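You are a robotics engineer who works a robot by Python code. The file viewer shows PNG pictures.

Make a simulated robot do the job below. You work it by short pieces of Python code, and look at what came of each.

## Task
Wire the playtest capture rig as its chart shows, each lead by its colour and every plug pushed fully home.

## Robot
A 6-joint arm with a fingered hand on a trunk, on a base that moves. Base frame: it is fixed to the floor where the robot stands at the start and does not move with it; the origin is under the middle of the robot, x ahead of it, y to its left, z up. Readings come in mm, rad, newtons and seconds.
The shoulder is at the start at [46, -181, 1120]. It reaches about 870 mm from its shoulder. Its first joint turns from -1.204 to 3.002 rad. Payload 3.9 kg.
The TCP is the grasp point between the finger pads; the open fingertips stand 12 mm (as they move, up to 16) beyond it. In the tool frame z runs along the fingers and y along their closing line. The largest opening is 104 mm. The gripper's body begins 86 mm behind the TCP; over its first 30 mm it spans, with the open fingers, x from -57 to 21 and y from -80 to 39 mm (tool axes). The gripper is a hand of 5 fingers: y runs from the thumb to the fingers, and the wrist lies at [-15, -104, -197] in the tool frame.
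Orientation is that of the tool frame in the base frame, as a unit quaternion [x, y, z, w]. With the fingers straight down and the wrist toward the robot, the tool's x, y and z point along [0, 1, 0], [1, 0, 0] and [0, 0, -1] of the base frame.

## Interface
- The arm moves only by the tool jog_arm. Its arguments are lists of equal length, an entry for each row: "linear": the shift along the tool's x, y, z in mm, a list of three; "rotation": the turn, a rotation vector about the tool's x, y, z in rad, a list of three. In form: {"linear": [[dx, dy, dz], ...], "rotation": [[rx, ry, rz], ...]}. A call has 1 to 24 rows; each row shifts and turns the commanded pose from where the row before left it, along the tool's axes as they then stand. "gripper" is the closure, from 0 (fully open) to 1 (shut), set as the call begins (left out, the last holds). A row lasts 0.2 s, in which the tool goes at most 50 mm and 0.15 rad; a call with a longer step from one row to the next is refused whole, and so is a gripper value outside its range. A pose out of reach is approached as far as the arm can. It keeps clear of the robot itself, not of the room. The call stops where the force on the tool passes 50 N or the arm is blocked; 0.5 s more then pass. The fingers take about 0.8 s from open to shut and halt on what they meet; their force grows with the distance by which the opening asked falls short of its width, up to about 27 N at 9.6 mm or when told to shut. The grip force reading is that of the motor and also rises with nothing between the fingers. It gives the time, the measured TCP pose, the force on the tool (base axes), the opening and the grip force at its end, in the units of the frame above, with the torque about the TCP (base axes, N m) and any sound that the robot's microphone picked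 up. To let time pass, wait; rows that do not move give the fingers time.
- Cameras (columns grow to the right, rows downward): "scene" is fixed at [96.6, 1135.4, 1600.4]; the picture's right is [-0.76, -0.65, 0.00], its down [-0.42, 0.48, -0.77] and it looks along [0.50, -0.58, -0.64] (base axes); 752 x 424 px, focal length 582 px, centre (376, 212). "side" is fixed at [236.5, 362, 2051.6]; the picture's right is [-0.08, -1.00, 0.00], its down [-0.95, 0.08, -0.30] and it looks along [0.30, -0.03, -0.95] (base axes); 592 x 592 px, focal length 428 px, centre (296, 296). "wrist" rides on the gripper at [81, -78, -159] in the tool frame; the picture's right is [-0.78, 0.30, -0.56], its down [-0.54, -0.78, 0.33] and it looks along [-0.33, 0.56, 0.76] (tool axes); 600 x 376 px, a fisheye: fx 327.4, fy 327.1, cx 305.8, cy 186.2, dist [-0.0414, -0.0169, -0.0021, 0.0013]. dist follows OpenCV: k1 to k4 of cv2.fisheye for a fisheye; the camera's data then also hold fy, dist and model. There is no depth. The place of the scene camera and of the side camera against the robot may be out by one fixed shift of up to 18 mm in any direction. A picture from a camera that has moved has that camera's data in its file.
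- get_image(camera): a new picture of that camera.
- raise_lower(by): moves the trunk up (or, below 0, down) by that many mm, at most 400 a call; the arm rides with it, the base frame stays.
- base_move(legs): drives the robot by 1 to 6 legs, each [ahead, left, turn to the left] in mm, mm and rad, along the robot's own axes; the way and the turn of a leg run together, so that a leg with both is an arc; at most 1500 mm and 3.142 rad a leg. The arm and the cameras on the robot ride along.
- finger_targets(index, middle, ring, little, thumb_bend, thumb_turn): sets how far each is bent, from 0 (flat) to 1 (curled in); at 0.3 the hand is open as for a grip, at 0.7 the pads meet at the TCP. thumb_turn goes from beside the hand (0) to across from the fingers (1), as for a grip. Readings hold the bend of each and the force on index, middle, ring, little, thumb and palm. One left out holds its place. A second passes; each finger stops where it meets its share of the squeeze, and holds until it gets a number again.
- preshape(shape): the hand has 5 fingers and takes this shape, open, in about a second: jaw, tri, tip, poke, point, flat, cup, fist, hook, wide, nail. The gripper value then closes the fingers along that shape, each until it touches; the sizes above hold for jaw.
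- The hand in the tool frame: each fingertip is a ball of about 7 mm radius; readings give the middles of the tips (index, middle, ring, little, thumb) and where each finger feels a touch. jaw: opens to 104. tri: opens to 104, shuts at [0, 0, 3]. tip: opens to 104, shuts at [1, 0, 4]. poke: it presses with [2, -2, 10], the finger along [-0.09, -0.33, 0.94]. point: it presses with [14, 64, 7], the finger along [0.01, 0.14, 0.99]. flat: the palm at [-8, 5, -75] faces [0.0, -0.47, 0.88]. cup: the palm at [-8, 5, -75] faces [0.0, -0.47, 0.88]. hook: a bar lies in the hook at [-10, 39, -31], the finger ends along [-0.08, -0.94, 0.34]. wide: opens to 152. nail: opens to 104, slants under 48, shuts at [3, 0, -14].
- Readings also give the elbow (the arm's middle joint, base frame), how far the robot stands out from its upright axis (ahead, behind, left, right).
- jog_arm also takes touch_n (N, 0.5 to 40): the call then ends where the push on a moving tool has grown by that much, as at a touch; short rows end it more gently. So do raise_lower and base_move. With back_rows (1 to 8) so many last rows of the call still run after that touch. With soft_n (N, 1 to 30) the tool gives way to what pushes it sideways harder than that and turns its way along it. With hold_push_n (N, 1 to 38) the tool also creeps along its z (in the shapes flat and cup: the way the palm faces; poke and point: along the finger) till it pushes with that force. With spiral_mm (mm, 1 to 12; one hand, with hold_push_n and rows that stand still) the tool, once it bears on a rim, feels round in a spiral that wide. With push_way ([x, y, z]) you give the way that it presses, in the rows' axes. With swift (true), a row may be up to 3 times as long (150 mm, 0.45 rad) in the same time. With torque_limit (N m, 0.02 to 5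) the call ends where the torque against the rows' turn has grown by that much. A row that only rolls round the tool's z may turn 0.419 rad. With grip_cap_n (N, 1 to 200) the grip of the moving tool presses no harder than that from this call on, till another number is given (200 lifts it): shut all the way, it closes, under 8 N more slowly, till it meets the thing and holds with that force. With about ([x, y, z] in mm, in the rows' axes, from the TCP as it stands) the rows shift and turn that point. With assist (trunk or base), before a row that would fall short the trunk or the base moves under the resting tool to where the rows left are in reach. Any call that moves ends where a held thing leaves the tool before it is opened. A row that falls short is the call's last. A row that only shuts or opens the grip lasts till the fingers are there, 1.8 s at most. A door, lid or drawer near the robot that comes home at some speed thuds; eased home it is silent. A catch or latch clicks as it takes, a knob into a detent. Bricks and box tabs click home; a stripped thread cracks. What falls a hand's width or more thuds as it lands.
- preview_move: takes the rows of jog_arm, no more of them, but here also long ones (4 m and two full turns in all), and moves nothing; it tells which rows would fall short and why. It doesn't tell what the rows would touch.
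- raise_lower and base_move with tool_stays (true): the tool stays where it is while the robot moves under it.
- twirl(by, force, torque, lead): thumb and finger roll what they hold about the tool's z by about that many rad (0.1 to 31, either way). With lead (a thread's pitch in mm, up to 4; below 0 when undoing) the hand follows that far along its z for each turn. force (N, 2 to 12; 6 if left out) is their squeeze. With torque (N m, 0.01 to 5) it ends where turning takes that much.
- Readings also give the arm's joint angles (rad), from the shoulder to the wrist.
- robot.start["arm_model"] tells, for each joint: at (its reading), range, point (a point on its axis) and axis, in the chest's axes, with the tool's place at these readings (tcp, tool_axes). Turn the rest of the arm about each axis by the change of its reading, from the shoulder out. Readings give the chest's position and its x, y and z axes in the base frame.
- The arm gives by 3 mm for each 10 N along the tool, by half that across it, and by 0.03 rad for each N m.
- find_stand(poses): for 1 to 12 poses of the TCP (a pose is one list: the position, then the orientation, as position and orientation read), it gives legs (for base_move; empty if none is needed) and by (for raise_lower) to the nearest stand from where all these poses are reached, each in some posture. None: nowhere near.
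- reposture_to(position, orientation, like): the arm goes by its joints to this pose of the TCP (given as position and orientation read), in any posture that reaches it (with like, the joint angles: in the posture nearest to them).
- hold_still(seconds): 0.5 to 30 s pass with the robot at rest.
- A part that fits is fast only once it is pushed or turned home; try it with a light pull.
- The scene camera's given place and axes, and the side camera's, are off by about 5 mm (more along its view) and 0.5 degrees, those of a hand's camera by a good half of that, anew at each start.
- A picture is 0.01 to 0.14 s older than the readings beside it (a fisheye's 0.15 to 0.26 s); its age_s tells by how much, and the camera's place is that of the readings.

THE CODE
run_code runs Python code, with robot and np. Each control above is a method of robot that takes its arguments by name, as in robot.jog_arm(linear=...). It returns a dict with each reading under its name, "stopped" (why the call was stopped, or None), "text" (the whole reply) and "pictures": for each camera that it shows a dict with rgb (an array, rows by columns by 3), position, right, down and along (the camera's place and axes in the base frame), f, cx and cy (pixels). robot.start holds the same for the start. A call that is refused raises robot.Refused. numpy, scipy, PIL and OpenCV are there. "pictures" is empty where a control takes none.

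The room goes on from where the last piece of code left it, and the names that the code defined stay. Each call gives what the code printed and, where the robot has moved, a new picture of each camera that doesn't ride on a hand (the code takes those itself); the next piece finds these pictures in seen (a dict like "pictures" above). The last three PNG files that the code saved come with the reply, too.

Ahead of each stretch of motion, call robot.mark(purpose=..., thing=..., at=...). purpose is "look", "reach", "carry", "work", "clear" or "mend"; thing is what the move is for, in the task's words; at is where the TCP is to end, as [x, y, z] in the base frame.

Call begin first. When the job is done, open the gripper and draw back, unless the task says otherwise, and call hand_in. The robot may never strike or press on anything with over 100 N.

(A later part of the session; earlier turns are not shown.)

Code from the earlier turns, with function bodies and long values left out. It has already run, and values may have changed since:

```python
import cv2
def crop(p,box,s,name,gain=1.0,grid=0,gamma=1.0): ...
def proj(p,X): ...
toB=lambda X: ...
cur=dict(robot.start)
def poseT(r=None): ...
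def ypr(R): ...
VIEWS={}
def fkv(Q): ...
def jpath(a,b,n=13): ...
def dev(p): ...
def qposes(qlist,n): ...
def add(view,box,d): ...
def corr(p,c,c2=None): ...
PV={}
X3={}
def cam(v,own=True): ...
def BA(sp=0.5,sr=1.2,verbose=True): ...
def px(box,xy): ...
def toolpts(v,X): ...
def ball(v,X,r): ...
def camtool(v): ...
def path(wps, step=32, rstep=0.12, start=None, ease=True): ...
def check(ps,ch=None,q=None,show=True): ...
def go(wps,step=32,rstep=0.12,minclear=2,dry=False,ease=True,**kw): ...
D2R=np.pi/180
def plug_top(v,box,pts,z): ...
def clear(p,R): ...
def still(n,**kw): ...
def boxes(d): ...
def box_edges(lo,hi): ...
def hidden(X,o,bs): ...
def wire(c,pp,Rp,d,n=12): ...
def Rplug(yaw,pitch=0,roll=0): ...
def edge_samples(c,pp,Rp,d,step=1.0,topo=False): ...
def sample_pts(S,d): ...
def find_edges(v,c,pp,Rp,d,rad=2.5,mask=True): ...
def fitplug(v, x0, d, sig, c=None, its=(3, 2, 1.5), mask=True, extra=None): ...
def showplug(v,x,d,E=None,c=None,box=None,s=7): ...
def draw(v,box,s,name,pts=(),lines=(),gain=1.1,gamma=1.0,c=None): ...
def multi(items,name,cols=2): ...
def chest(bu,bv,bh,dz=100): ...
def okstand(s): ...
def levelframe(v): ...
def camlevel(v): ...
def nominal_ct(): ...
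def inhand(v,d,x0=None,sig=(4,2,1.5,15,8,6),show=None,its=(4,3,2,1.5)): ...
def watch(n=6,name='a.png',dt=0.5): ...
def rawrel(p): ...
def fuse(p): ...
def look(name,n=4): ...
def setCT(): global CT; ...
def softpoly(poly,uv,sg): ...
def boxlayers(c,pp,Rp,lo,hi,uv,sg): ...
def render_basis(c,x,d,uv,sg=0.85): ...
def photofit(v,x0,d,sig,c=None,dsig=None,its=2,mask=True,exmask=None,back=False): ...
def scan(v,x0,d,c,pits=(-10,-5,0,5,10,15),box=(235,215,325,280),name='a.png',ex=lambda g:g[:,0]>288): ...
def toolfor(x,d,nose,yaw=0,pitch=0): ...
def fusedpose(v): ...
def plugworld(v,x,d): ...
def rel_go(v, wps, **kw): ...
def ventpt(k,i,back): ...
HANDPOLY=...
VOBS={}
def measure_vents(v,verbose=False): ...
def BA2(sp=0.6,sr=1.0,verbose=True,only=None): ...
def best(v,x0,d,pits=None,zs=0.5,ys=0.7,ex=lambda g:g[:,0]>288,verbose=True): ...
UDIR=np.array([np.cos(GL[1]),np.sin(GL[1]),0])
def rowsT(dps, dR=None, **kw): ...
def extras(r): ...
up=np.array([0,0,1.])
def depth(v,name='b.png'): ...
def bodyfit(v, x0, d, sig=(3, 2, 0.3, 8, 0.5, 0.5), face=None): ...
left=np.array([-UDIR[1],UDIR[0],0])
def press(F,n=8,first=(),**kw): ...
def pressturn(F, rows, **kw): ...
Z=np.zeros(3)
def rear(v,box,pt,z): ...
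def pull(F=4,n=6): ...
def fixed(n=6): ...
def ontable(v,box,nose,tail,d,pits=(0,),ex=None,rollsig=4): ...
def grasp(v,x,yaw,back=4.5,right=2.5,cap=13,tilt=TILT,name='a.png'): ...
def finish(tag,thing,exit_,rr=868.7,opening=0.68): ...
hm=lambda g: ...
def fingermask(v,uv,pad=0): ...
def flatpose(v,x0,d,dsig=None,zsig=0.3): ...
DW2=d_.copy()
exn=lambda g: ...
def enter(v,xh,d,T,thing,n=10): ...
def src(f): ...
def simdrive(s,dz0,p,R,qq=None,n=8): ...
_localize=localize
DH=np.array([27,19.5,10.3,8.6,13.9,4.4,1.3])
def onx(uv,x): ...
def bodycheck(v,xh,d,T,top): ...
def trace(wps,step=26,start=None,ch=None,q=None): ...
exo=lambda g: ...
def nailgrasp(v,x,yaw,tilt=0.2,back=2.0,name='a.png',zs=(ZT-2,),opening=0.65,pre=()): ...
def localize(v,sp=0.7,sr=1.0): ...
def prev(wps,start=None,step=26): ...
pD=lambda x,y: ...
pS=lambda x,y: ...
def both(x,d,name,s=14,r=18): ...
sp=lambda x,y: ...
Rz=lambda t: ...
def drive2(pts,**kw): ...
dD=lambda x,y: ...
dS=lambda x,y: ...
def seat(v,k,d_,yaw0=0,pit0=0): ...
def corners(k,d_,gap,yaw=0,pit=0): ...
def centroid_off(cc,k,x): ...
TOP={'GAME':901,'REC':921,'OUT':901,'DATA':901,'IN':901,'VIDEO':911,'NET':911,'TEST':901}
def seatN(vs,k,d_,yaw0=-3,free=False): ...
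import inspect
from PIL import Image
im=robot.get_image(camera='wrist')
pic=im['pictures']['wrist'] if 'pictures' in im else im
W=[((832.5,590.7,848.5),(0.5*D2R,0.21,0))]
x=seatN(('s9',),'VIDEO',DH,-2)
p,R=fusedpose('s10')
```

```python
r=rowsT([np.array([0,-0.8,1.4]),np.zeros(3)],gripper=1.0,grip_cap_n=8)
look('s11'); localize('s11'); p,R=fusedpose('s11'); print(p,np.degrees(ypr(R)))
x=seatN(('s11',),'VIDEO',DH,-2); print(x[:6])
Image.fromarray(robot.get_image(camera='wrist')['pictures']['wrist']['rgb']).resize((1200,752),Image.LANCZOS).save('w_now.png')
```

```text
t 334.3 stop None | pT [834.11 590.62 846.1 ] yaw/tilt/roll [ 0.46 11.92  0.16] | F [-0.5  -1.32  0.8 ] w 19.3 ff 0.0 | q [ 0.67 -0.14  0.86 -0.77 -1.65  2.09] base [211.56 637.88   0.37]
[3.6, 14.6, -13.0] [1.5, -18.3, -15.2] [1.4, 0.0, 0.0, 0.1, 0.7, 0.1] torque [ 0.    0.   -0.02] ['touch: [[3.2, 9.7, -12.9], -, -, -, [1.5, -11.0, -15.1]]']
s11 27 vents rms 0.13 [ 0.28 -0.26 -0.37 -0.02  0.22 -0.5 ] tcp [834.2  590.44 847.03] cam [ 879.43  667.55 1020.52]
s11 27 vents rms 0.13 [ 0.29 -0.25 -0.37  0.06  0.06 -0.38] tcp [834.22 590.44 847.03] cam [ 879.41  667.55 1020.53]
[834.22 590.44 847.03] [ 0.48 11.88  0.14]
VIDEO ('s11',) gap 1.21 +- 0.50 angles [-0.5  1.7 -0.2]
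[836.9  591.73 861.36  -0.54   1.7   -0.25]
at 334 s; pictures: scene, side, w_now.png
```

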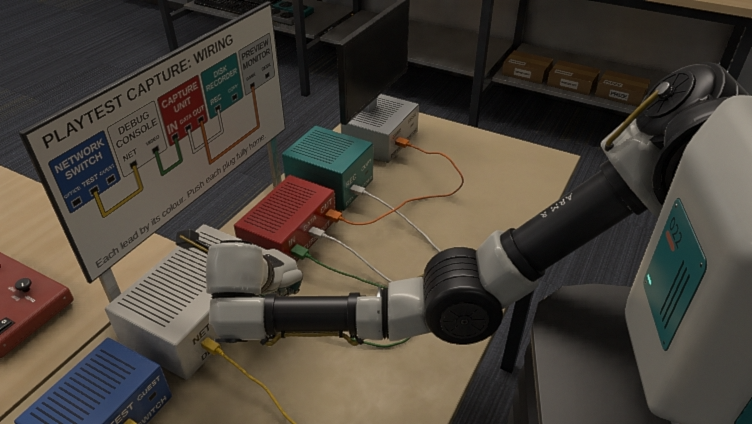

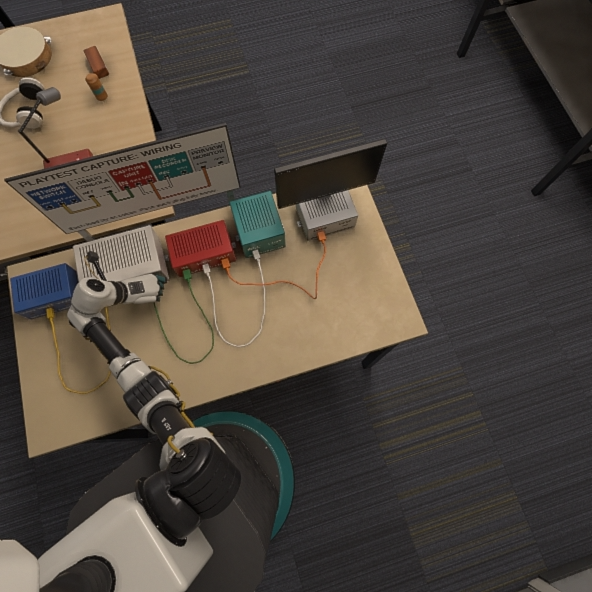

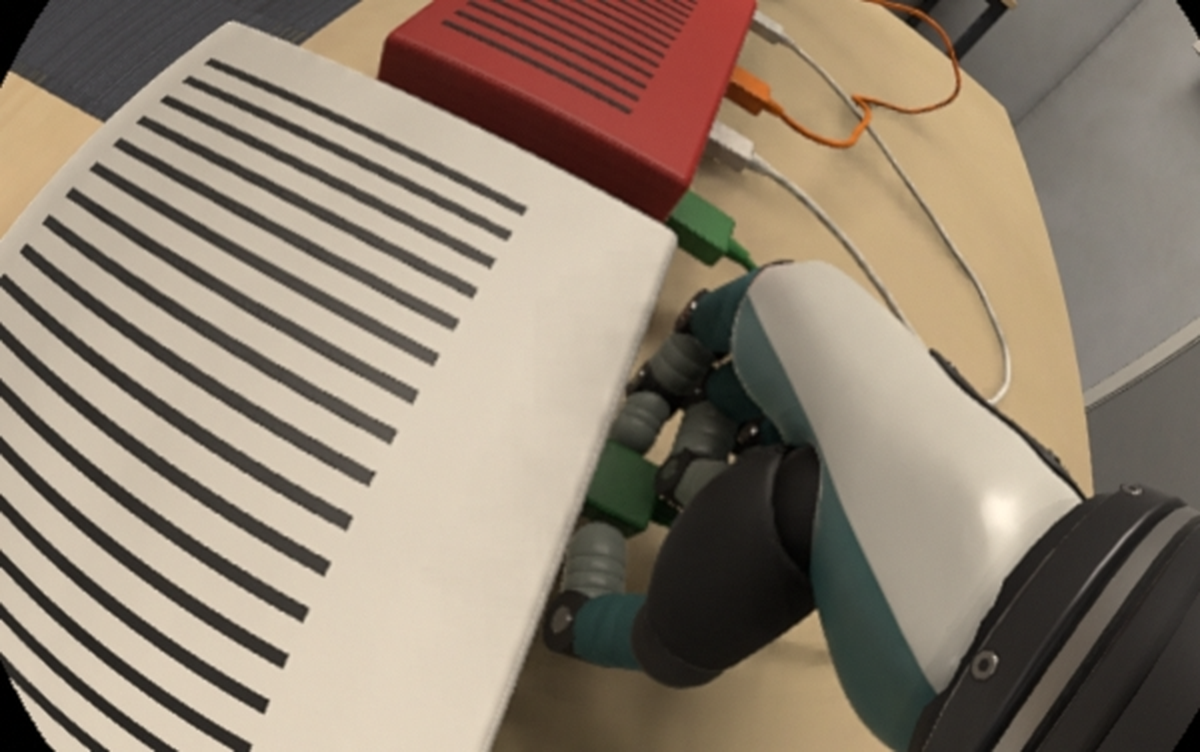

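```python
robot.mark(purpose='work',thing='green plug in CONSOLE VIDEO (push it fully home)',at=toB(np.array([837.,590.6,847.])).tolist())
r=pressturn(14,[(0.15*up,Z)]*4+[(Z,Z)]*5,gripper=1.0,grip_cap_n=20)
look('s12'); localize('s12'); p,R=fusedpose('s12'); print(p,np.degrees(ypr(R)))
x=seatN(('s12',),'VIDEO',DH,-1); print(x[:6])
Image.fromarray(robot.get_image(camera='wrist')['pictures']['wrist']['rgb']).resize((1200,752),Image.LANCZOS).save('w_now.png')
```

```text
t 336.4 stop None | pT [837.5  590.69 847.4 ] yaw/tilt/roll [ 0.22 11.8   0.2 ] | F [-16.48   0.03   0.9 ] w 14.8 ff 20.1 | q [ 0.7  -0.14  0.81 -0.76 -1.63  2.11] base [211.56 637.88   0.37]
[2.8, 14.8, -15.0] [0.2, -16.5, -14.6] [19.5, 0.1, 0.0, 0.1, 19.8, 0.0] torque [-0.01 -0.18 -0.06] ['mean force: [-12.82, -2.48, 0.36]', 'touch: [[3.1, 10.5, -14.5], -, -, -, [0.6, -10.5, -14.4]]']
s12 27 vents rms 0.12 [-0.21 -0.75  0.36  0.35  0.17 -0.61] tcp [837.69 590.24 846.99] cam [ 883.53  667.23 1020.38]
s12 27 vents rms 0.11 [-0.2  -0.76  0.36  0.36  0.05 -0.54] tcp [837.72 590.24 846.99] cam [ 883.53  667.22 1020.39]
[837.72 590.24 846.99] [ 0.3  11.76  0.14]
VIDEO ('s12',) gap -0.95 +- 0.74 angles [-2.2  0.3 -0.1]
[839.07 592.23 861.81  -2.23   0.31  -0.13]
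at 336 s; pictures: scene, side, w_now.png
```

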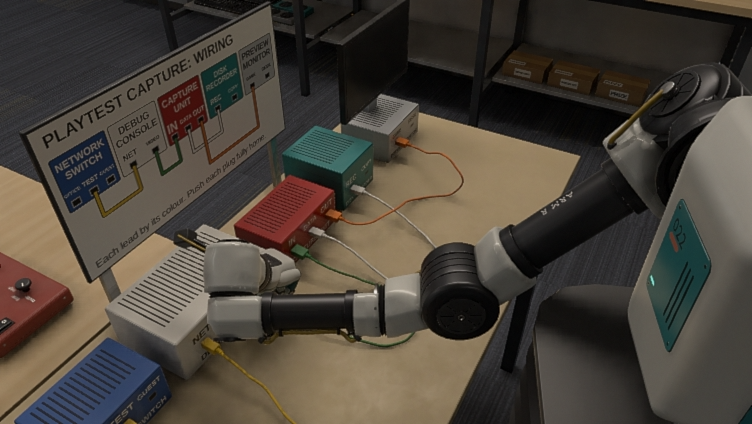

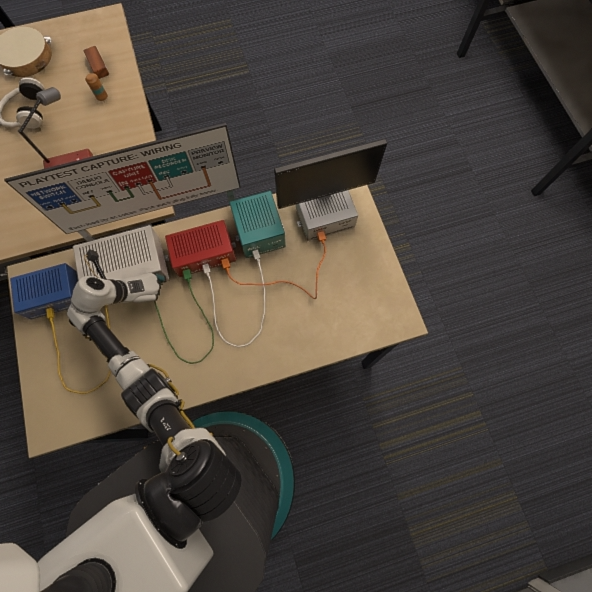

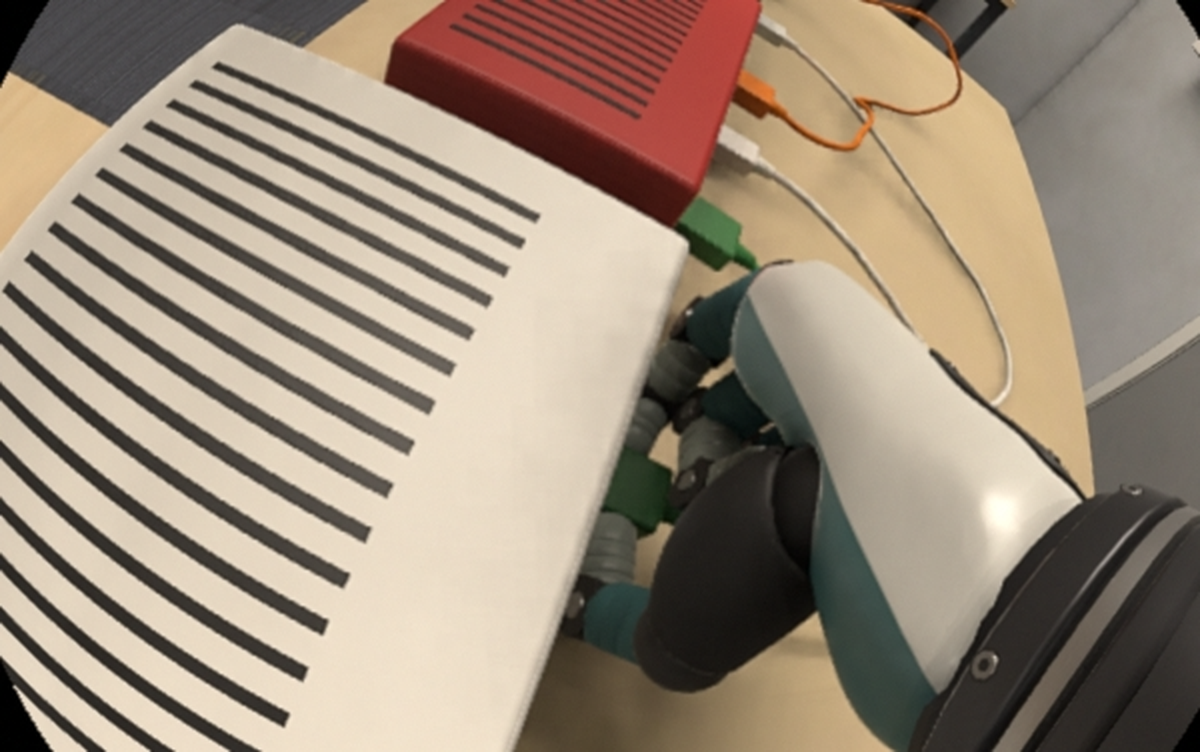

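```python
robot.mark(purpose='clear',thing='green plug in CONSOLE VIDEO',at=toB(np.array([828.,590.6,876.])).tolist())
r=rowsT([-1.0*UDIR]*2,gripper=0.66)
p,R=poseT()
if cur['width']>30 and max(cur['finger forces'])<1.5:
    r=go([(p+np.array([-8,0,28.]),tuple(ypr(R)))],step=14)
    look('s13'); localize('s13'); p,R=fusedpose('s13'); print(p,np.degrees(ypr(R)))
    x=seatN(('s13',),'VIDEO',DH,-1); print(x[:6])
Image.fromarray(robot.get_image(camera='wrist')['pictures']['wrist']['rgb']).resize((1200,752),Image.LANCZOS).save('w_now.png')
```

```text
t 337.2 stop None | pT [843.29 590.04 847.6 ] yaw/tilt/roll [ 0.46 12.03  0.15] | F [ 0.13  0.59 -0.3 ] w 35.6 ff 0.1 | q [ 0.7  -0.13  0.8  -0.76 -1.63  2.11] base [211.86 637.81   0.37]
[1.8, 25.0, -14.3] [-0.1, -24.8, -14.6] [0.1, 0.0, 0.0, 0.0, 0.0, 0.1] torque [-0.01  0.06 -0.04] []
check n 4 err 0.0 margin 0.26 (j2) q4 0.81 elbow z 1049 r 295 clear (-0.9, (8, 48, -32), 1)
Traceback (most recent call last):
  File "code191", line 5, in <module>
    r=go([(p+np.array([-8,0,28.]),tuple(ypr(R)))],step=14)
  File "code27", line 27, in go
    assert em<3 and cl>minclear,'path fails the check'
           ^^^^^^^^^^^^^^^^^^^^
AssertionError: path fails the check
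at 337 s; pictures: scene, side
```

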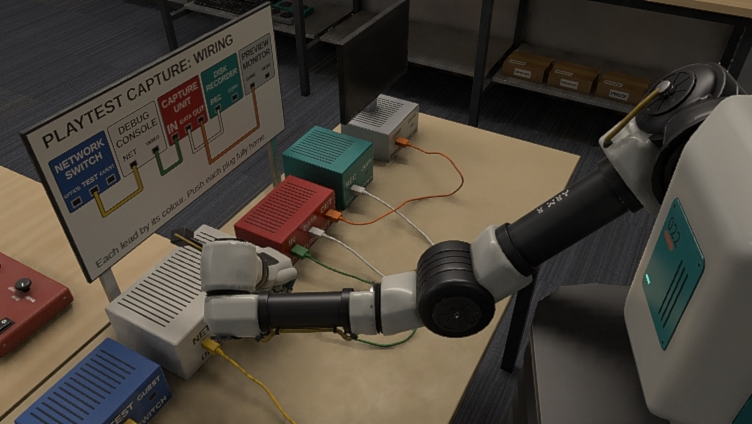

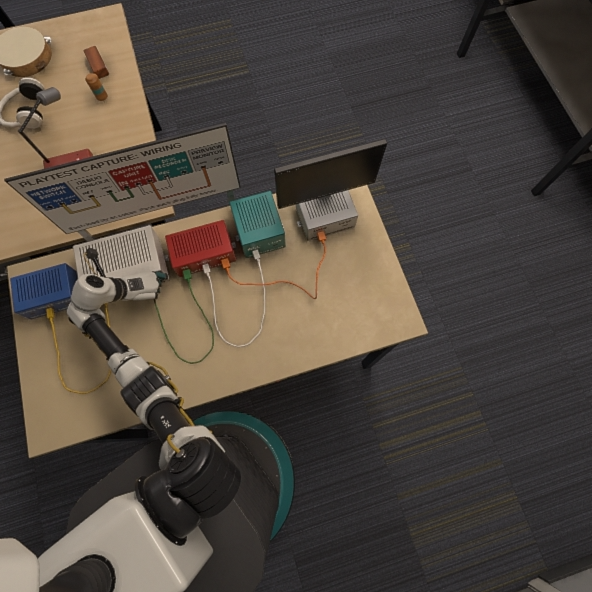

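```python
p,R=poseT(); a=tuple(ypr(R))
robot.mark(purpose='clear',thing='green plug in CONSOLE VIDEO',at=toB(p+np.array([-26,0,34.])).tolist())
r=go([(p+np.array([-11,0,6.]),a),(p+np.array([-26,0,34.]),a)],step=14,minclear=-1.5)
look('s13'); localize('s13'); p,R=fusedpose('s13'); print(p,np.degrees(ypr(R)))
x=seatN(('s13',),'VIDEO',DH,-1); print(x[:6])
x=seatN(('s8',),'VIDEO',DH,-3); print(x[:6])
Image.fromarray(robot.get_image(camera='wrist')['pictures']['wrist']['rgb']).resize((1200,752),Image.LANCZOS).save('w_now.png')
```

```text
check n 5 err 0.0 margin 0.24 (j2) q4 0.83 elbow z 1037 r 279 clear (2.9, (8, 48, -32), 1)
t 338.6 stop None | pT [814.1  589.48 882.9 ] yaw/tilt/roll [ 0.46 12.03  0.15] | F [-0.07 -0.8  -1.  ] w 35.6 ff 0.0 | q [ 0.61 -0.17  1.06 -0.81 -1.76  1.99] base [211.56 637.88   0.37]
s13 23 vents rms 1.56 [-2.35  1.97 -0.38  7.47  8.39  2.27] tcp [815.52 590.7  882.54] cam [ 861.01  669.52 1055.19]
s13 29 vents rms 1.75 [-2.42  2.03  0.3   4.7   5.64  1.5 ] tcp [815.66 591.02 881.59] cam [ 860.93  669.21 1054.59]
[815.66 591.02 881.59] [ 0.35 11.91 -0.25]
VIDEO ('s13',) gap 1.61 +- 0.34 angles [-3.1 -5.6  2.1]
[836.58 591.84 864.15  -3.12  -5.58   2.13]
VIDEO ('s8',) gap 1.34 +- 0.35 angles [-4.  -1.2  3.1]
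[836.8  592.56 862.51  -4.04  -1.17   3.06]
at 339 s; pictures: scene, side, w_now.png
```

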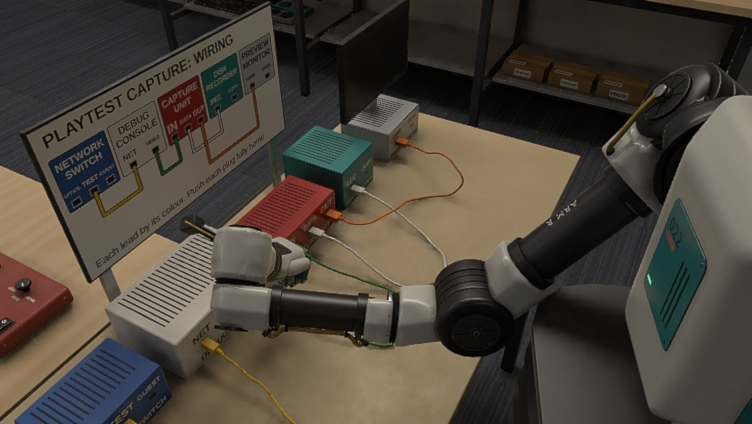

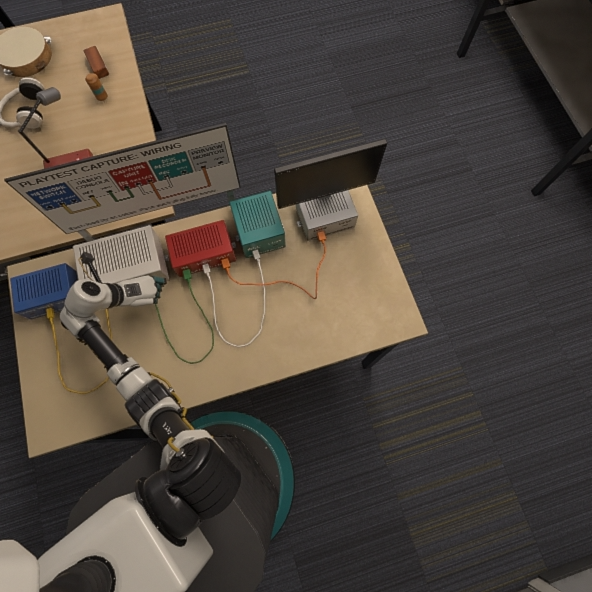

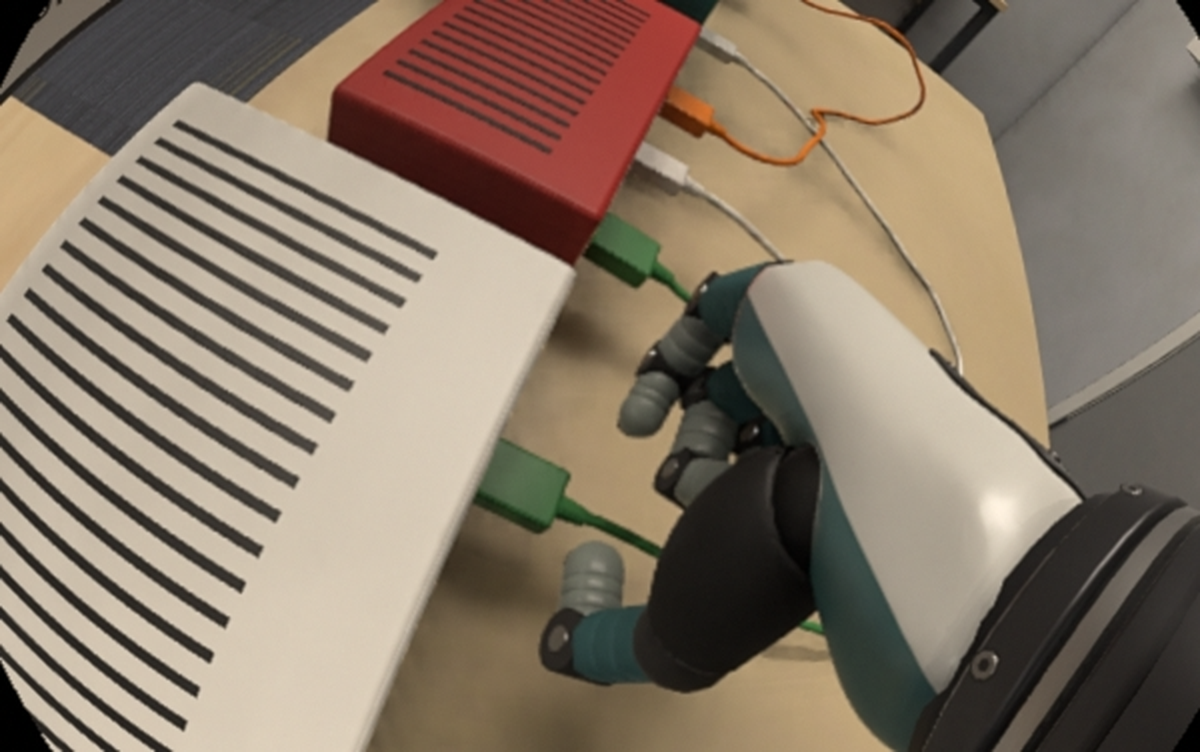

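```python
look('s14')
best=None
for du in (-3,0,3):
  for dv in (-4,-2,0,2,4):
    for dz in (0,):
        PV['s14']=np.array([du,dv,dz,0,0,0.]); n=measure_vents('s14')
        if best is None or n>best[0]: best=(n,du,dv)
        print(du,dv,n,end=' | ')
print(best)
PV['s14']=np.array([best[1],best[2],0,0,0,0.]); _localize('s14',2,1.5); _localize('s14',2,1.5)
x=seatN(('s14',),'VIDEO',DH,-1); print(x[:6])
x8=seatN(('s8',),'VIDEO',DH,-3); print(x8[:6])
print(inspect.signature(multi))
multi([showplug('s8',x8[:6],DH,c=cam('s8')),showplug('s14',x[:6],DH,c=cam('s14'))])
```

```text
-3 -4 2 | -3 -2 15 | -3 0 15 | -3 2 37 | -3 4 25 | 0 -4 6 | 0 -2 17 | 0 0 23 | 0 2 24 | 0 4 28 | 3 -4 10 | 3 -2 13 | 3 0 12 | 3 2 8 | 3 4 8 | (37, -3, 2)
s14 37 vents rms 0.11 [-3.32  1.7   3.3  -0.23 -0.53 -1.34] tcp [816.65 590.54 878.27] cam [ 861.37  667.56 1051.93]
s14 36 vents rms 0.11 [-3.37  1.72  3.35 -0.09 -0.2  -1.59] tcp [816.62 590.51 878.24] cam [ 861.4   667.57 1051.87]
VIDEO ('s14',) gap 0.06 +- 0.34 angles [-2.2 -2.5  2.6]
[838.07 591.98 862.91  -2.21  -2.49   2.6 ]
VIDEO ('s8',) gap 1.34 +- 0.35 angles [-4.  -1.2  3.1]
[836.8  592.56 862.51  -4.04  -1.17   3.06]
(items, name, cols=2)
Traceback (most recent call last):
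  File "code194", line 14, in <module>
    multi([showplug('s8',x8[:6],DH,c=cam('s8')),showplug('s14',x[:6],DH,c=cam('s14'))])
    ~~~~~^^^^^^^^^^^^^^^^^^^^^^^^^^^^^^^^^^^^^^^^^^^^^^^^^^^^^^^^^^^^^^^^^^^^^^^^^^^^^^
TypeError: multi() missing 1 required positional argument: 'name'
at 339 s; pictures: none, as the robot has not moved
```

```python
multi([showplug('s8',x8[:6],DH,c=cam('s8')),showplug('s14',x[:6],DH,c=cam('s14'))],'cmp.png')
for k,d in (('IN',DH),('DATA',DW2),('OUT',DH)):
    try: seatN(('s8','s14'),k,d,-1)
    except Exception as e: print(k,e)
p,R=poseT(); a=ypr(R)
for W in ([(p+np.array([-20,-5,40.]),tuple(a)),((770,540,990),(10*D2R,0.21,0))],
          [(p+np.array([-20,-5,40.]),tuple(a)),((760,450,950),(15*D2R,0.21,0))],
          [(p+np.array([-20,-5,40.]),tuple(a)),((730,430,960),(20*D2R,0.21,0))]):
    check(path(W)); prev(W)
```

```text
IN ('s8', 's14') gap 1.00 +- 0.25 angles [-2.4  2.2 -0.9]
DATA ('s8', 's14') gap -0.01 +- 0.31 angles [ 2.1  1.  -1.4]
OUT ('s8', 's14') gap 1.31 +- 0.31 angles [-0.3  0.1 -1.2]
check n 6 err 0.0 margin 0.07 (j6) q4 1.13 elbow z 1012 r 256 clear (33.3, (6, 30, -18), 1)
every row is in reach
check n 7 err 0.0 margin 0.11 (j6) q4 1.14 elbow z 982 r 249 clear (34.1, (6, 30, -18), 1)
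every row is in reach
check n 8 err 0.0 margin 0.08 (j6) q4 1.13 elbow z 974 r 239 clear (33.8, (6, 30, -18), 1)
every row is in reach
at 339 s; pictures: scene, side, cmp.png
```

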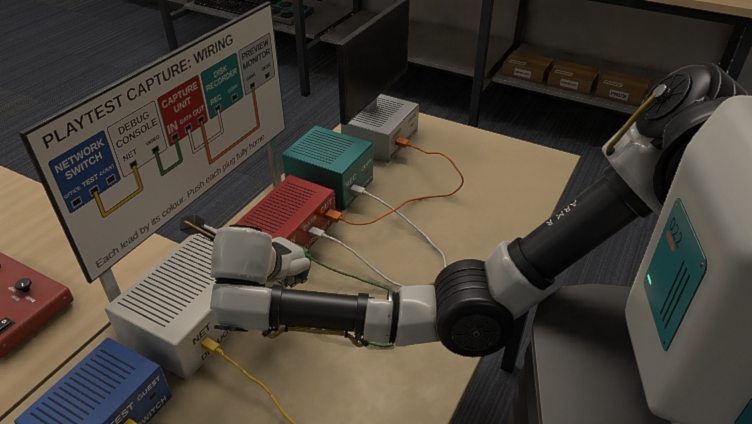

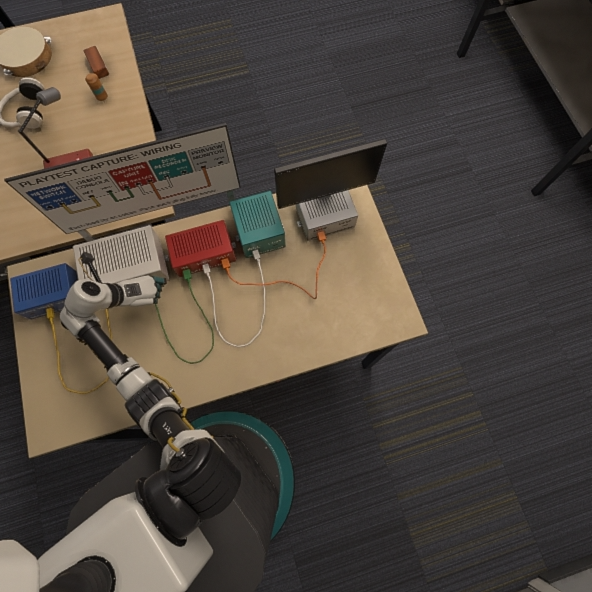

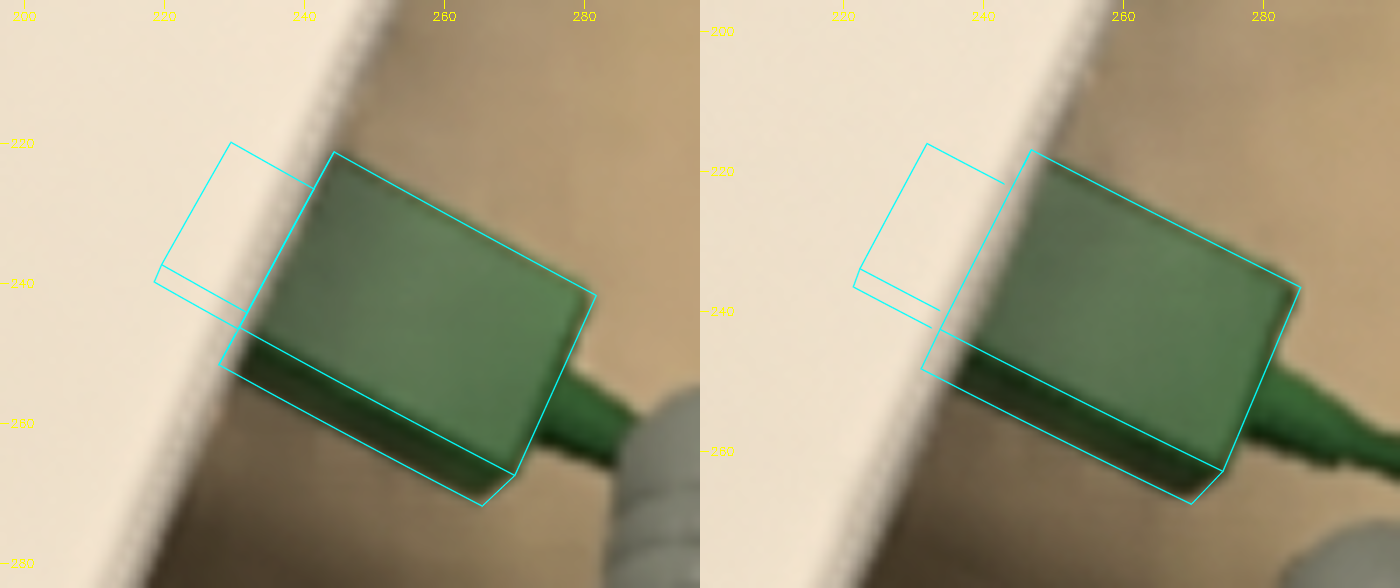

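```python
for v in VIEWS:
    V=VIEWS[v]
    if 'r' in V and v not in('S','D'):
        try:
            c=cam(v); print(v,V['r']['time_s'],c['position'].round(0),V['r']['width'],len(VOBS.get(v,[])),end=' ;; ')
        except Exception as e: pass
print(); print(X3); print(TOP)
```

```text
v0 7.8 [ 488.  495. 1264.] 103.9 0 ;; f0 10.6 [ 580.  435. 1269.] 103.9 12 ;; f1 15.9 [591. 276. 988.] 38.9 0 ;; f2 20.9 [ 743.  388. 1200.] 38.9 46 ;; g0 22.3 [ 742.  387. 1137.] 38.9 41 ;; g1 24.0 [ 791.  386. 1135.] 38.9 40 ;; g2 25.9 [ 859.  317. 1058.] 38.5 12 ;; g3 29.0 [ 868.  315. 1012.] 38.5 11 ;; g4 30.4 [ 851.  311. 1012.] 37.3 11 ;; g5 31.7 [ 868.  303. 1013.] 37.3 10 ;; g6 33.7 [ 868.  303. 1014.] 7.4 10 ;; h0 36.4 [ 761.  415. 1189.] 7.5 43 ;; h1 38.5 [ 767.  898. 1188.] 7.4 49 ;; h2 51.8 [ 773.  957. 1046.] 9.7 28 ;; h3 53.9 [ 835.  968. 1040.] 9.7 29 ;; h4 56.8 [ 852.  966. 1039.] 9.7 30 ;; h5 59.1 [ 858.  966. 1039.] 9.9 20 ;; h6 61.9 [ 863.  966. 1040.] 8.1 30 ;; h7 64.0 [ 865.  967. 1040.] 8.2 28 ;; h8 66.2 [ 880.  963. 1040.] 8.1 27 ;; h9 68.0 [ 872.  963. 1040.] 8.1 31 ;; i0 72.8 [ 782.  928. 1114.] 38.1 42 ;; i1 76.2 [ 799.  472. 1046.] 38.1 0 ;; i1d 81.0 [ 804.  463. 1012.] 36.7 0 ;; i1g 82.5 [ 804.  463. 1011.] 12.7 0 ;; i2 88.1 [ 780.  799. 1045.] 11.0 35 ;; i3 89.5 [ 840.  809. 1038.] 11.0 36 ;; i4 93.5 [ 853.  810. 1039.] 10.9 36 ;; i5 98.0 [ 876.  806. 1039.] 8.0 37 ;; j0 103.5 [ 787.  767. 1115.] 33.9 44 ;; k0 107.7 [ 685.  289. 1042.] 38.5 0 ;; k1 110.9 [ 705.  245. 1045.] 31.4 0 ;; k2 112.1 [ 705.  243. 1006.] 31.4 0 ;; k2d 114.7 [707. 236. 986.] 31.2 0 ;; k2g 115.8 [707. 236. 986.] 14.1 0 ;; k3 117.2 [ 706.  238. 1005.] 11.6 0 ;; k4 121.2 [ 779.  500. 1021.] 11.6 12 ;; k5 123.0 [ 860.  503. 1018.] 11.6 31 ;; k5e 125.8 [ 874.  502. 1020.] 11.5 32 ;; k6 128.8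 [ 884.  497. 1021.] 10.4 29 ;; k7 131.2 [ 895.  496. 1020.] 10.5 27 ;; l0 136.5 [ 797.  453. 1059.] 35.8 16 ;; l1 139.8 [ 610.  192. 1005.] 30.7 0 ;; l1d 142.4 [611. 190. 986.] 31.5 0 ;; l1g 143.6 [610. 189. 986.] 15.4 0 ;; l2 148.0 [ 722.  348. 1026.] 12.6 0 ;; l3 158.1 [ 787.  349. 1022.] 12.6 5 ;; l4 159.7 [ 856.  361. 1016.] 12.6 16 ;; l4e 162.2 [ 873.  352. 1020.] 11.6 16 ;; l5 163.8 [ 873.  351. 1018.] 11.1 15 ;; l6 166.6 [ 894.  347. 1017.] 10.6 17 ;; m0 174.3 [ 821.  646. 1029.] 38.0 17 ;; m0d 177.5 [831. 656. 987.] 38.0 8 ;; m0g 178.7 [831. 656. 986.] 16.7 8 ;; m1 183.1 [ 805.  436. 1023.] 17.0 11 ;; m2 184.6 [ 867.  442. 1020.] 17.0 23 ;; m2e 187.8 [ 877.  443. 1021.] 15.6 23 ;; m3 190.9 [ 898.  436. 1019.] 13.9 18 ;; n0 197.7 [ 783.  209. 1020.] 29.5 5 ;; n0d 200.8 [776. 209. 986.] 36.7 0 ;; n0g 202.0 [776. 210. 986.] 17.9 0 ;; n1 208.7 [ 814.  667. 1020.] 15.9 10 ;; n2 209.8 [ 865.  670. 1019.] 15.9 25 ;; n2e 212.3 [ 877.  670. 1020.] 15.5 27 ;; n3 215.2 [ 897.  667. 1018.] 14.6 23 ;; p0 222.8 [ 825.  164. 1018.] 35.3 0 ;; p0d 226.6 [825. 152. 986.] 37.5 0 ;; p0g 227.8 [825. 152. 987.] 16.6 0 ;; p1 233.8 [ 808.  559. 1025.] 16.4 21 ;; p2 234.9 [ 865.  560. 1017.] 16.4 30 ;; p2e 237.3 [ 877.  563. 1016.] 16.3 31 ;; p3 240.2 [ 898.  560. 1016.] 15.7 29 ;; q0 246.6 [ 766.  723. 1061.] 27.9 19 ;; q1 248.4 [ 785.  755. 1021.] 34.1 22 ;; q1d 251.3 [788. 759. 990.] 34.2 0 ;; q1g 252.5 [790. 760. 989.] 16.9 9 ;; q2 257.6 [ 550.  644. 1072.] 15.0 0 ;; q3 261.7 [ 641.  269. 1072.] 15.0 0 ;; q4 264.7 [ 793.  137. 1025.] 14.9 14 ;; q5 266.6 [ 855.  143. 1020.] 14.9 14 ;; q5e 269.1 [ 864.  142. 1021.] 14.9 14 ;; q6 270.5 [ 864.  142. 1021.] 14.3 14 ;; q7 271.4 [ 863.  144. 1021.] 15.3 14 ;; q8 273.1 [ 865.  144. 1020.] 15.2 14 ;; q9 276.2 [ 882.  142. 1020.] 13.5 13 ;; r0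 284.1 [ 708.  248. 1111.] 96.2 22 ;; r1 297.4 [ 865.  142. 1052.] 35.2 14 ;; r2 300.4 [ 866.  140. 1023.] 15.9 14 ;; r3 302.6 [ 869.  139. 1021.] 12.0 14 ;; r4 304.4 [ 865.  140. 1023.] 11.5 14 ;; r5 306.6 [ 865.  140. 1023.] 36.8 14 ;; r6 310.3 [ 713.  248. 1111.] 99.2 22 ;; s1 313.2 [ 869.  346. 1052.] 31.0 26 ;; s2 317.9 [ 878.  343. 1021.] 9.8 17 ;; s3 319.5 [ 883.  343. 1021.] 29.8 19 ;; s4 321.8 [ 858.  497. 1050.] 29.7 33 ;; s5 323.2 [ 852.  506. 1020.] 16.8 32 ;; s6 326.5 [ 858.  500. 1019.] 1.7 31 ;; s7 328.9 [ 862.  500. 1055.] 18.5 33 ;; s8 330.8 [ 860.  666. 1055.] 18.5 38 ;; s9 332.7 [ 876.  670. 1026.] 36.2 28 ;; s10 333.4 [ 878.  669. 1020.] 36.2 27 ;; s11 334.3 [ 879.  668. 1021.] 19.3 27 ;; s12 336.4 [ 884.  667. 1020.] 14.8 27 ;; s13 338.6 [ 861.  669. 1055.] 35.6 29 ;; s14 338.6 [ 861.  668. 1052.] 35.6 36 ;; 
{'COPY': array([849.66, 204.13, 861.81]), 'DATA': array([850.65, 421.63, 861.82]), 'DESK': array([848.46, -19.64, 861.9 ]), 'GAME': array([848.57,  60.83, 861.92]), 'GUEST': array([852.93, 831.71, 861.99]), 'IN': array([851.09, 479.3 , 861.88]), 'NET': array([852.21, 721.66, 862.14]), 'OFFICE': array([853.61, 931.67, 861.95]), 'OUT': array([850.5 , 363.17, 861.74]), 'REC': array([849.93, 268.21, 861.96]), 'TEST': array([853.2 , 881.68, 861.85]), 'VIDEO': array([851.61, 591.54, 861.91]), 'bLB': array([950.72, 942.62, 901.13]), 'bRB': array([950.65, 825.76, 900.02]), 'bRF': array([879.91, 825.19, 900.48]), 'cLB': array([990.2 , 752.  , 910.21]), 'cLF': array([890.22, 752.25, 910.11]), 'cRB': array([989.83, 562.44, 908.94]), 'cRF': array([889.55, 562.68, 909.37]), 'mLF': array([881.2 ,  81.06, 899.93]), 'mRF': array([881.07, -37.28, 899.43]), 'rLB': array([948.77, 491.91, 899.24]), 'rLF': array([878.76, 491.87, 899.48]), 'rRB': array([949.76, 356.18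, 898.08]), 'rRF': array([878.12, 356.42, 899.41]), 'tLB': array([989.88, 280.23, 917.8 ]), 'tLF': array([888.22, 280.84, 918.73]), 'tRB': array([988.18, 190.42, 919.17]), 'tRF': array([887.49, 190.33, 919.19]), 'table_FR': array([ 463.7 , -150.29,  814.87]), 'g1FL': array([765.38, 137.02, 832.56]), 'g1FR': array([771.6 , 118.26, 831.43]), 'g1RL': array([740.9 , 127.89, 831.7 ]), 'g1RR': array([746.48, 108.65, 830.16]), 'g2FR': array([780.5 ,  20.54, 834.28]), 'g2RL': array([749.25,  27.71, 832.92]), 'g2RR': array([755.12,   7.65, 831.3 ]), 'yFL': array([829.04, 258.12, 832.15]), 'yFR': array([815.43, 252.86, 831.59]), 'yRL': array([819.9 , 283.7 , 833.66]), 'yRR': array([804.89, 279.87, 838.08]), 'ynL': array([832.38, 246.04, 829.9 ]), 'ynR': array([821.62, 241.33, 828.05]), 'bLF': array([880.36, 942.47, 901.2 ])}
{'GAME': 901, 'REC': 921, 'OUT': 901, 'DATA': 901, 'IN': 901, 'VIDEO': 911, 'NET': 911, 'TEST': 901}
at 339 s; pictures: none, as the robot has not moved
```

```python
def dist(v,k):
    c=cam(v); m=proj(c,X3[k]-[14,0,0]); return m.round(0), round(float(np.linalg.norm(c['position']-X3[k])))
for k,d,vs in (('IN',DH,('p3','r0','r6','s4','s5','s6','s7','s8','s9','s10','s11','s12','s14')),
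             ('OUT',DH,('m3','n1','n2','p1','p2','p3','r0','r6','s1','s2','s3','s4','s5','s6','s7','s8','s14')),
             ('GAME',DH,('q9','r0','r1','r3','r4','r5','r6','s1','s3')),
             ('VIDEO',DH,('n3','q0','q1','q1g','s8','s9','s14'))):
    for v in vs:
        m,dd=dist(v,k)
        if not(20<m[0]<580 and 8<m[1]<360) or cv2.pointPolygonTest(HANDPOLY,tuple(map(float,m)),False)>=0 and np.linalg.norm(m-[305,245])>70: continue
        print(m,dd,end=' ')
        try: seatN((v,),k,d,-1)
        except Exception as e: print(k,v,'fail')
    print()
```

```text
[317. 245.] 180 IN p3 fail
[218. 326.] 189 IN ('s4',) gap 1.35 +- 0.36 angles [-1.3  2.4 -2.4]
[223. 305.] 160 IN ('s5',) gap 1.53 +- 0.34 angles [-1.7 -2.5 -0.1]
[228. 321.] 159 IN ('s6',) gap 1.14 +- 0.35 angles [-2.  -2.7  1.7]
[225. 323.] 194 IN ('s7',) gap 1.26 +- 0.39 angles [-1.7  2.1 -2.8]
[305. 125.] 269 IN ('s8',) gap 0.99 +- 0.35 angles [-3.1  1.4 -0.7]
[340. 111.] 252 IN ('s9',) gap 1.03 +- 0.36 angles [-2.8  1.8 -0.5]
[347. 108.] 249 IN ('s10',) gap 0.91 +- 0.37 angles [-1.5  3.  -0.7]
[347. 111.] 248 IN ('s11',) gap 0.91 +- 0.37 angles [-2.8  2.  -0.5]
[351. 113.] 248 IN ('s12',) gap 0.93 +- 0.39 angles [-2.6  2.3 -0.4]
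[311. 123.] 268 IN ('s14',) gap 1.00 +- 0.35 angles [-2.   2.5 -0.9]

[312. 246.] 180 OUT m3 fail
[308.  10.] 345 OUT ('n1',) gap 1.38 +- 0.36 angles [-5.4  2.  -0.9]
[340.  36.] 345 OUT ('n2',) gap 1.58 +- 0.40 angles [-6.1  1.2 -0.1]
[277.  69.] 258 OUT ('p1',) gap 0.76 +- 0.35 angles [-1.2  4.3 -2.3]
[335. 105.] 251 OUT ('p2',) gap 1.55 +- 0.35 angles [-7.   0.3 -0.7]
[348. 113.] 254 OUT ('p3',) gap 1.14 +- 0.41 angles [-6.3  0.3 -0.1]
[284. 170.] 231 OUT ('s4',) gap 1.36 +- 0.34 angles [-0.1 -0.5 -1.1]
[312. 145.] 213 OUT ('s5',) gap 1.58 +- 0.34 angles [-0.4 -0.  -1.2]
[309. 151.] 209 OUT ('s6',) gap 1.53 +- 0.35 angles [ 0.5  0.7 -1.4]
[288. 172.] 237 OUT ('s7',) gap 1.99 +- 0.35 angles [-0.5 -0.5 -1.3]
[337.  56.] 359 OUT ('s8',) gap 1.27 +- 0.44 angles [-0.4 -0.2 -1.2]
[342.  55.] 359 OUT ('s14',) gap 1.35 +- 0.42 angles [-0.3  0.1 -0.8]

[311. 242.] 181 GAME ('q9',) gap 16.10 +- 393.33 angles [-0.3  0.  -0. ]
[224. 106.] 342 GAME ('r0',) gap 1.35 +- 0.53 angles [-8.   1.8 -1.2]
[284. 251.] 207 GAME ('r1',) gap 1.33 +- 0.50 angles [-10.2  -1.6   0.9]
[302. 244.] 179 GAME ('r3',) gap 0.78 +- 0.44 angles [-1.4  1.6 -0.3]
[297. 242.] 180 GAME ('r4',) gap 0.98 +- 0.40 angles [-2.5  0.2 -0.1]
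[297. 242.] 180 GAME ('r5',) gap 0.60 +- 0.38 angles [-3.2 -0.9  0.3]
[223. 109.] 340 GAME ('r6',) gap 0.71 +- 0.52 angles [-2.9  0.5 -1.1]
[346.  68.] 343 GAME ('s1',) gap 1.11 +- 0.38 angles [-3.8  0.4  0.8]
[369.  55.] 326 GAME ('s3',) gap 0.93 +- 0.40 angles [-3.8  0.   1. ]

[311. 242.] 179 VIDEO n3 fail
[172. 125.] 254 VIDEO ('q0',) gap 1.46 +- 0.39 angles [-3.3 -1.   0.8]
[392. 117.] 220 VIDEO ('q1g',) gap 1.58 +- 0.39 angles [-5.7 -2.1 -1. ]
[254. 245.] 207 VIDEO ('s8',) gap 1.34 +- 0.35 angles [-4.1 -1.2  3. ]
[294. 237.] 183 VIDEO ('s9',) gap 1.16 +- 0.40 angles [-3.7 -0.8  0.9]
[259. 243.] 205 VIDEO ('s14',) gap 0.06 +- 0.34 angles [-2.2 -2.5  2.6]
at 339 s; pictures: none, as the robot has not moved
```

```python
def bx(v,k,w=34,h=28):
    m=proj(cam(v),X3[k]-[9,0,0]).astype(int); return (int(m[0])-w,int(m[1])-h,int(m[0])+w,int(m[1])+h)
def faceline(v,k):
    T=X3[k]; return [np.array([T+[0,-14,5.2],T+[0,14,5.2]])]
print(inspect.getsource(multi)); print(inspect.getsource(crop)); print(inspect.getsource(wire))
multi([(v,bx(v,k),9,dict(gain=1.5)) for v,k in (('s5','IN'),('s5','OUT'),('p1','OUT'),('s4','IN'),('r6','OUT'),('r6','GAME'))],'cmp.png',cols=3)
```

```text
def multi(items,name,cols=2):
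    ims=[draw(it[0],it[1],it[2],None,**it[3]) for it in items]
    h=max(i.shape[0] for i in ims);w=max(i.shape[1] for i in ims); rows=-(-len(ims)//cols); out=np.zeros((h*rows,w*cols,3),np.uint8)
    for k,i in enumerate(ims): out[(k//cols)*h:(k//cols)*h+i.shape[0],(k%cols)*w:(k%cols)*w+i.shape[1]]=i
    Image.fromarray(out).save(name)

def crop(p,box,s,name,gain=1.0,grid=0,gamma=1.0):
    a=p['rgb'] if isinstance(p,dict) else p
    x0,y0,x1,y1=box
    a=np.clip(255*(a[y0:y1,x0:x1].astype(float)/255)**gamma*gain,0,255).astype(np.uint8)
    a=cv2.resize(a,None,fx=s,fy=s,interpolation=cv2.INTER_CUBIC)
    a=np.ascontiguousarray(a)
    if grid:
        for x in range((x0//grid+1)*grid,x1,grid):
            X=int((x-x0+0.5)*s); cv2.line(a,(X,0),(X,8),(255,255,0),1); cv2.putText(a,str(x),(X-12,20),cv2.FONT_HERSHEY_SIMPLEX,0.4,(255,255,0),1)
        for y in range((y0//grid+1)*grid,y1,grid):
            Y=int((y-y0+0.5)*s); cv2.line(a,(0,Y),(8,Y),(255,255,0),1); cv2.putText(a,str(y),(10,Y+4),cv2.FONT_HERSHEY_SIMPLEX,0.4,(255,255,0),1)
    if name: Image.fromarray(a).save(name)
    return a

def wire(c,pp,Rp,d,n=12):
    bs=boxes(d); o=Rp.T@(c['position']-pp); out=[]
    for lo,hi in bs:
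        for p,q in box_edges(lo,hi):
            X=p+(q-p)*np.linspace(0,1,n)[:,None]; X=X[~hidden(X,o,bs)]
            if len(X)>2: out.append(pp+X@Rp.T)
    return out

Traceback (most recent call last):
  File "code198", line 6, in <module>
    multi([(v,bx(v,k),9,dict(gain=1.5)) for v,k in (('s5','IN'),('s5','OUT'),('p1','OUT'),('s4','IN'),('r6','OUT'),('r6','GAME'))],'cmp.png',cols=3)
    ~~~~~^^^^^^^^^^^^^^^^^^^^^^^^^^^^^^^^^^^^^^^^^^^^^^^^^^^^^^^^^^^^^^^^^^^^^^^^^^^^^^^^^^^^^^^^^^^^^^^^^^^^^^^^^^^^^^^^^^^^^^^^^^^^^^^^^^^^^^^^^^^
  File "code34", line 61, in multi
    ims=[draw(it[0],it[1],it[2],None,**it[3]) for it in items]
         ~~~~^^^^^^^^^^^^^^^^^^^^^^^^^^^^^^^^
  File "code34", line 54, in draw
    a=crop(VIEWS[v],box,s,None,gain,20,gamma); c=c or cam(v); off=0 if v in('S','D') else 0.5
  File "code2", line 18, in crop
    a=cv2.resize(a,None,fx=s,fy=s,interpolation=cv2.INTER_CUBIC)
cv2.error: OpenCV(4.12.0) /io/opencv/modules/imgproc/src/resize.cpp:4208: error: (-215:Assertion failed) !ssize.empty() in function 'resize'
at 339 s; pictures: none, as the robot has not moved
```

```python
def bx(v,k,w=30,h=26):
    m=proj(cam(v),X3[k]-[9,0,0]).astype(int); m=np.clip(m,[w,h],[600-w,376-h]); return (int(m[0])-w,int(m[1])-h,int(m[0])+w,int(m[1])+h)
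multi([(v,bx(v,k),8,dict(gain=1.5)) for v,k in (('s5','IN'),('s5','OUT'),('p1','OUT'),('s4','IN'),('s4','OUT'),('r6','GAME'))],'cmp.png',cols=3)
```

```text
at 339 s; pictures: cmp.png
```

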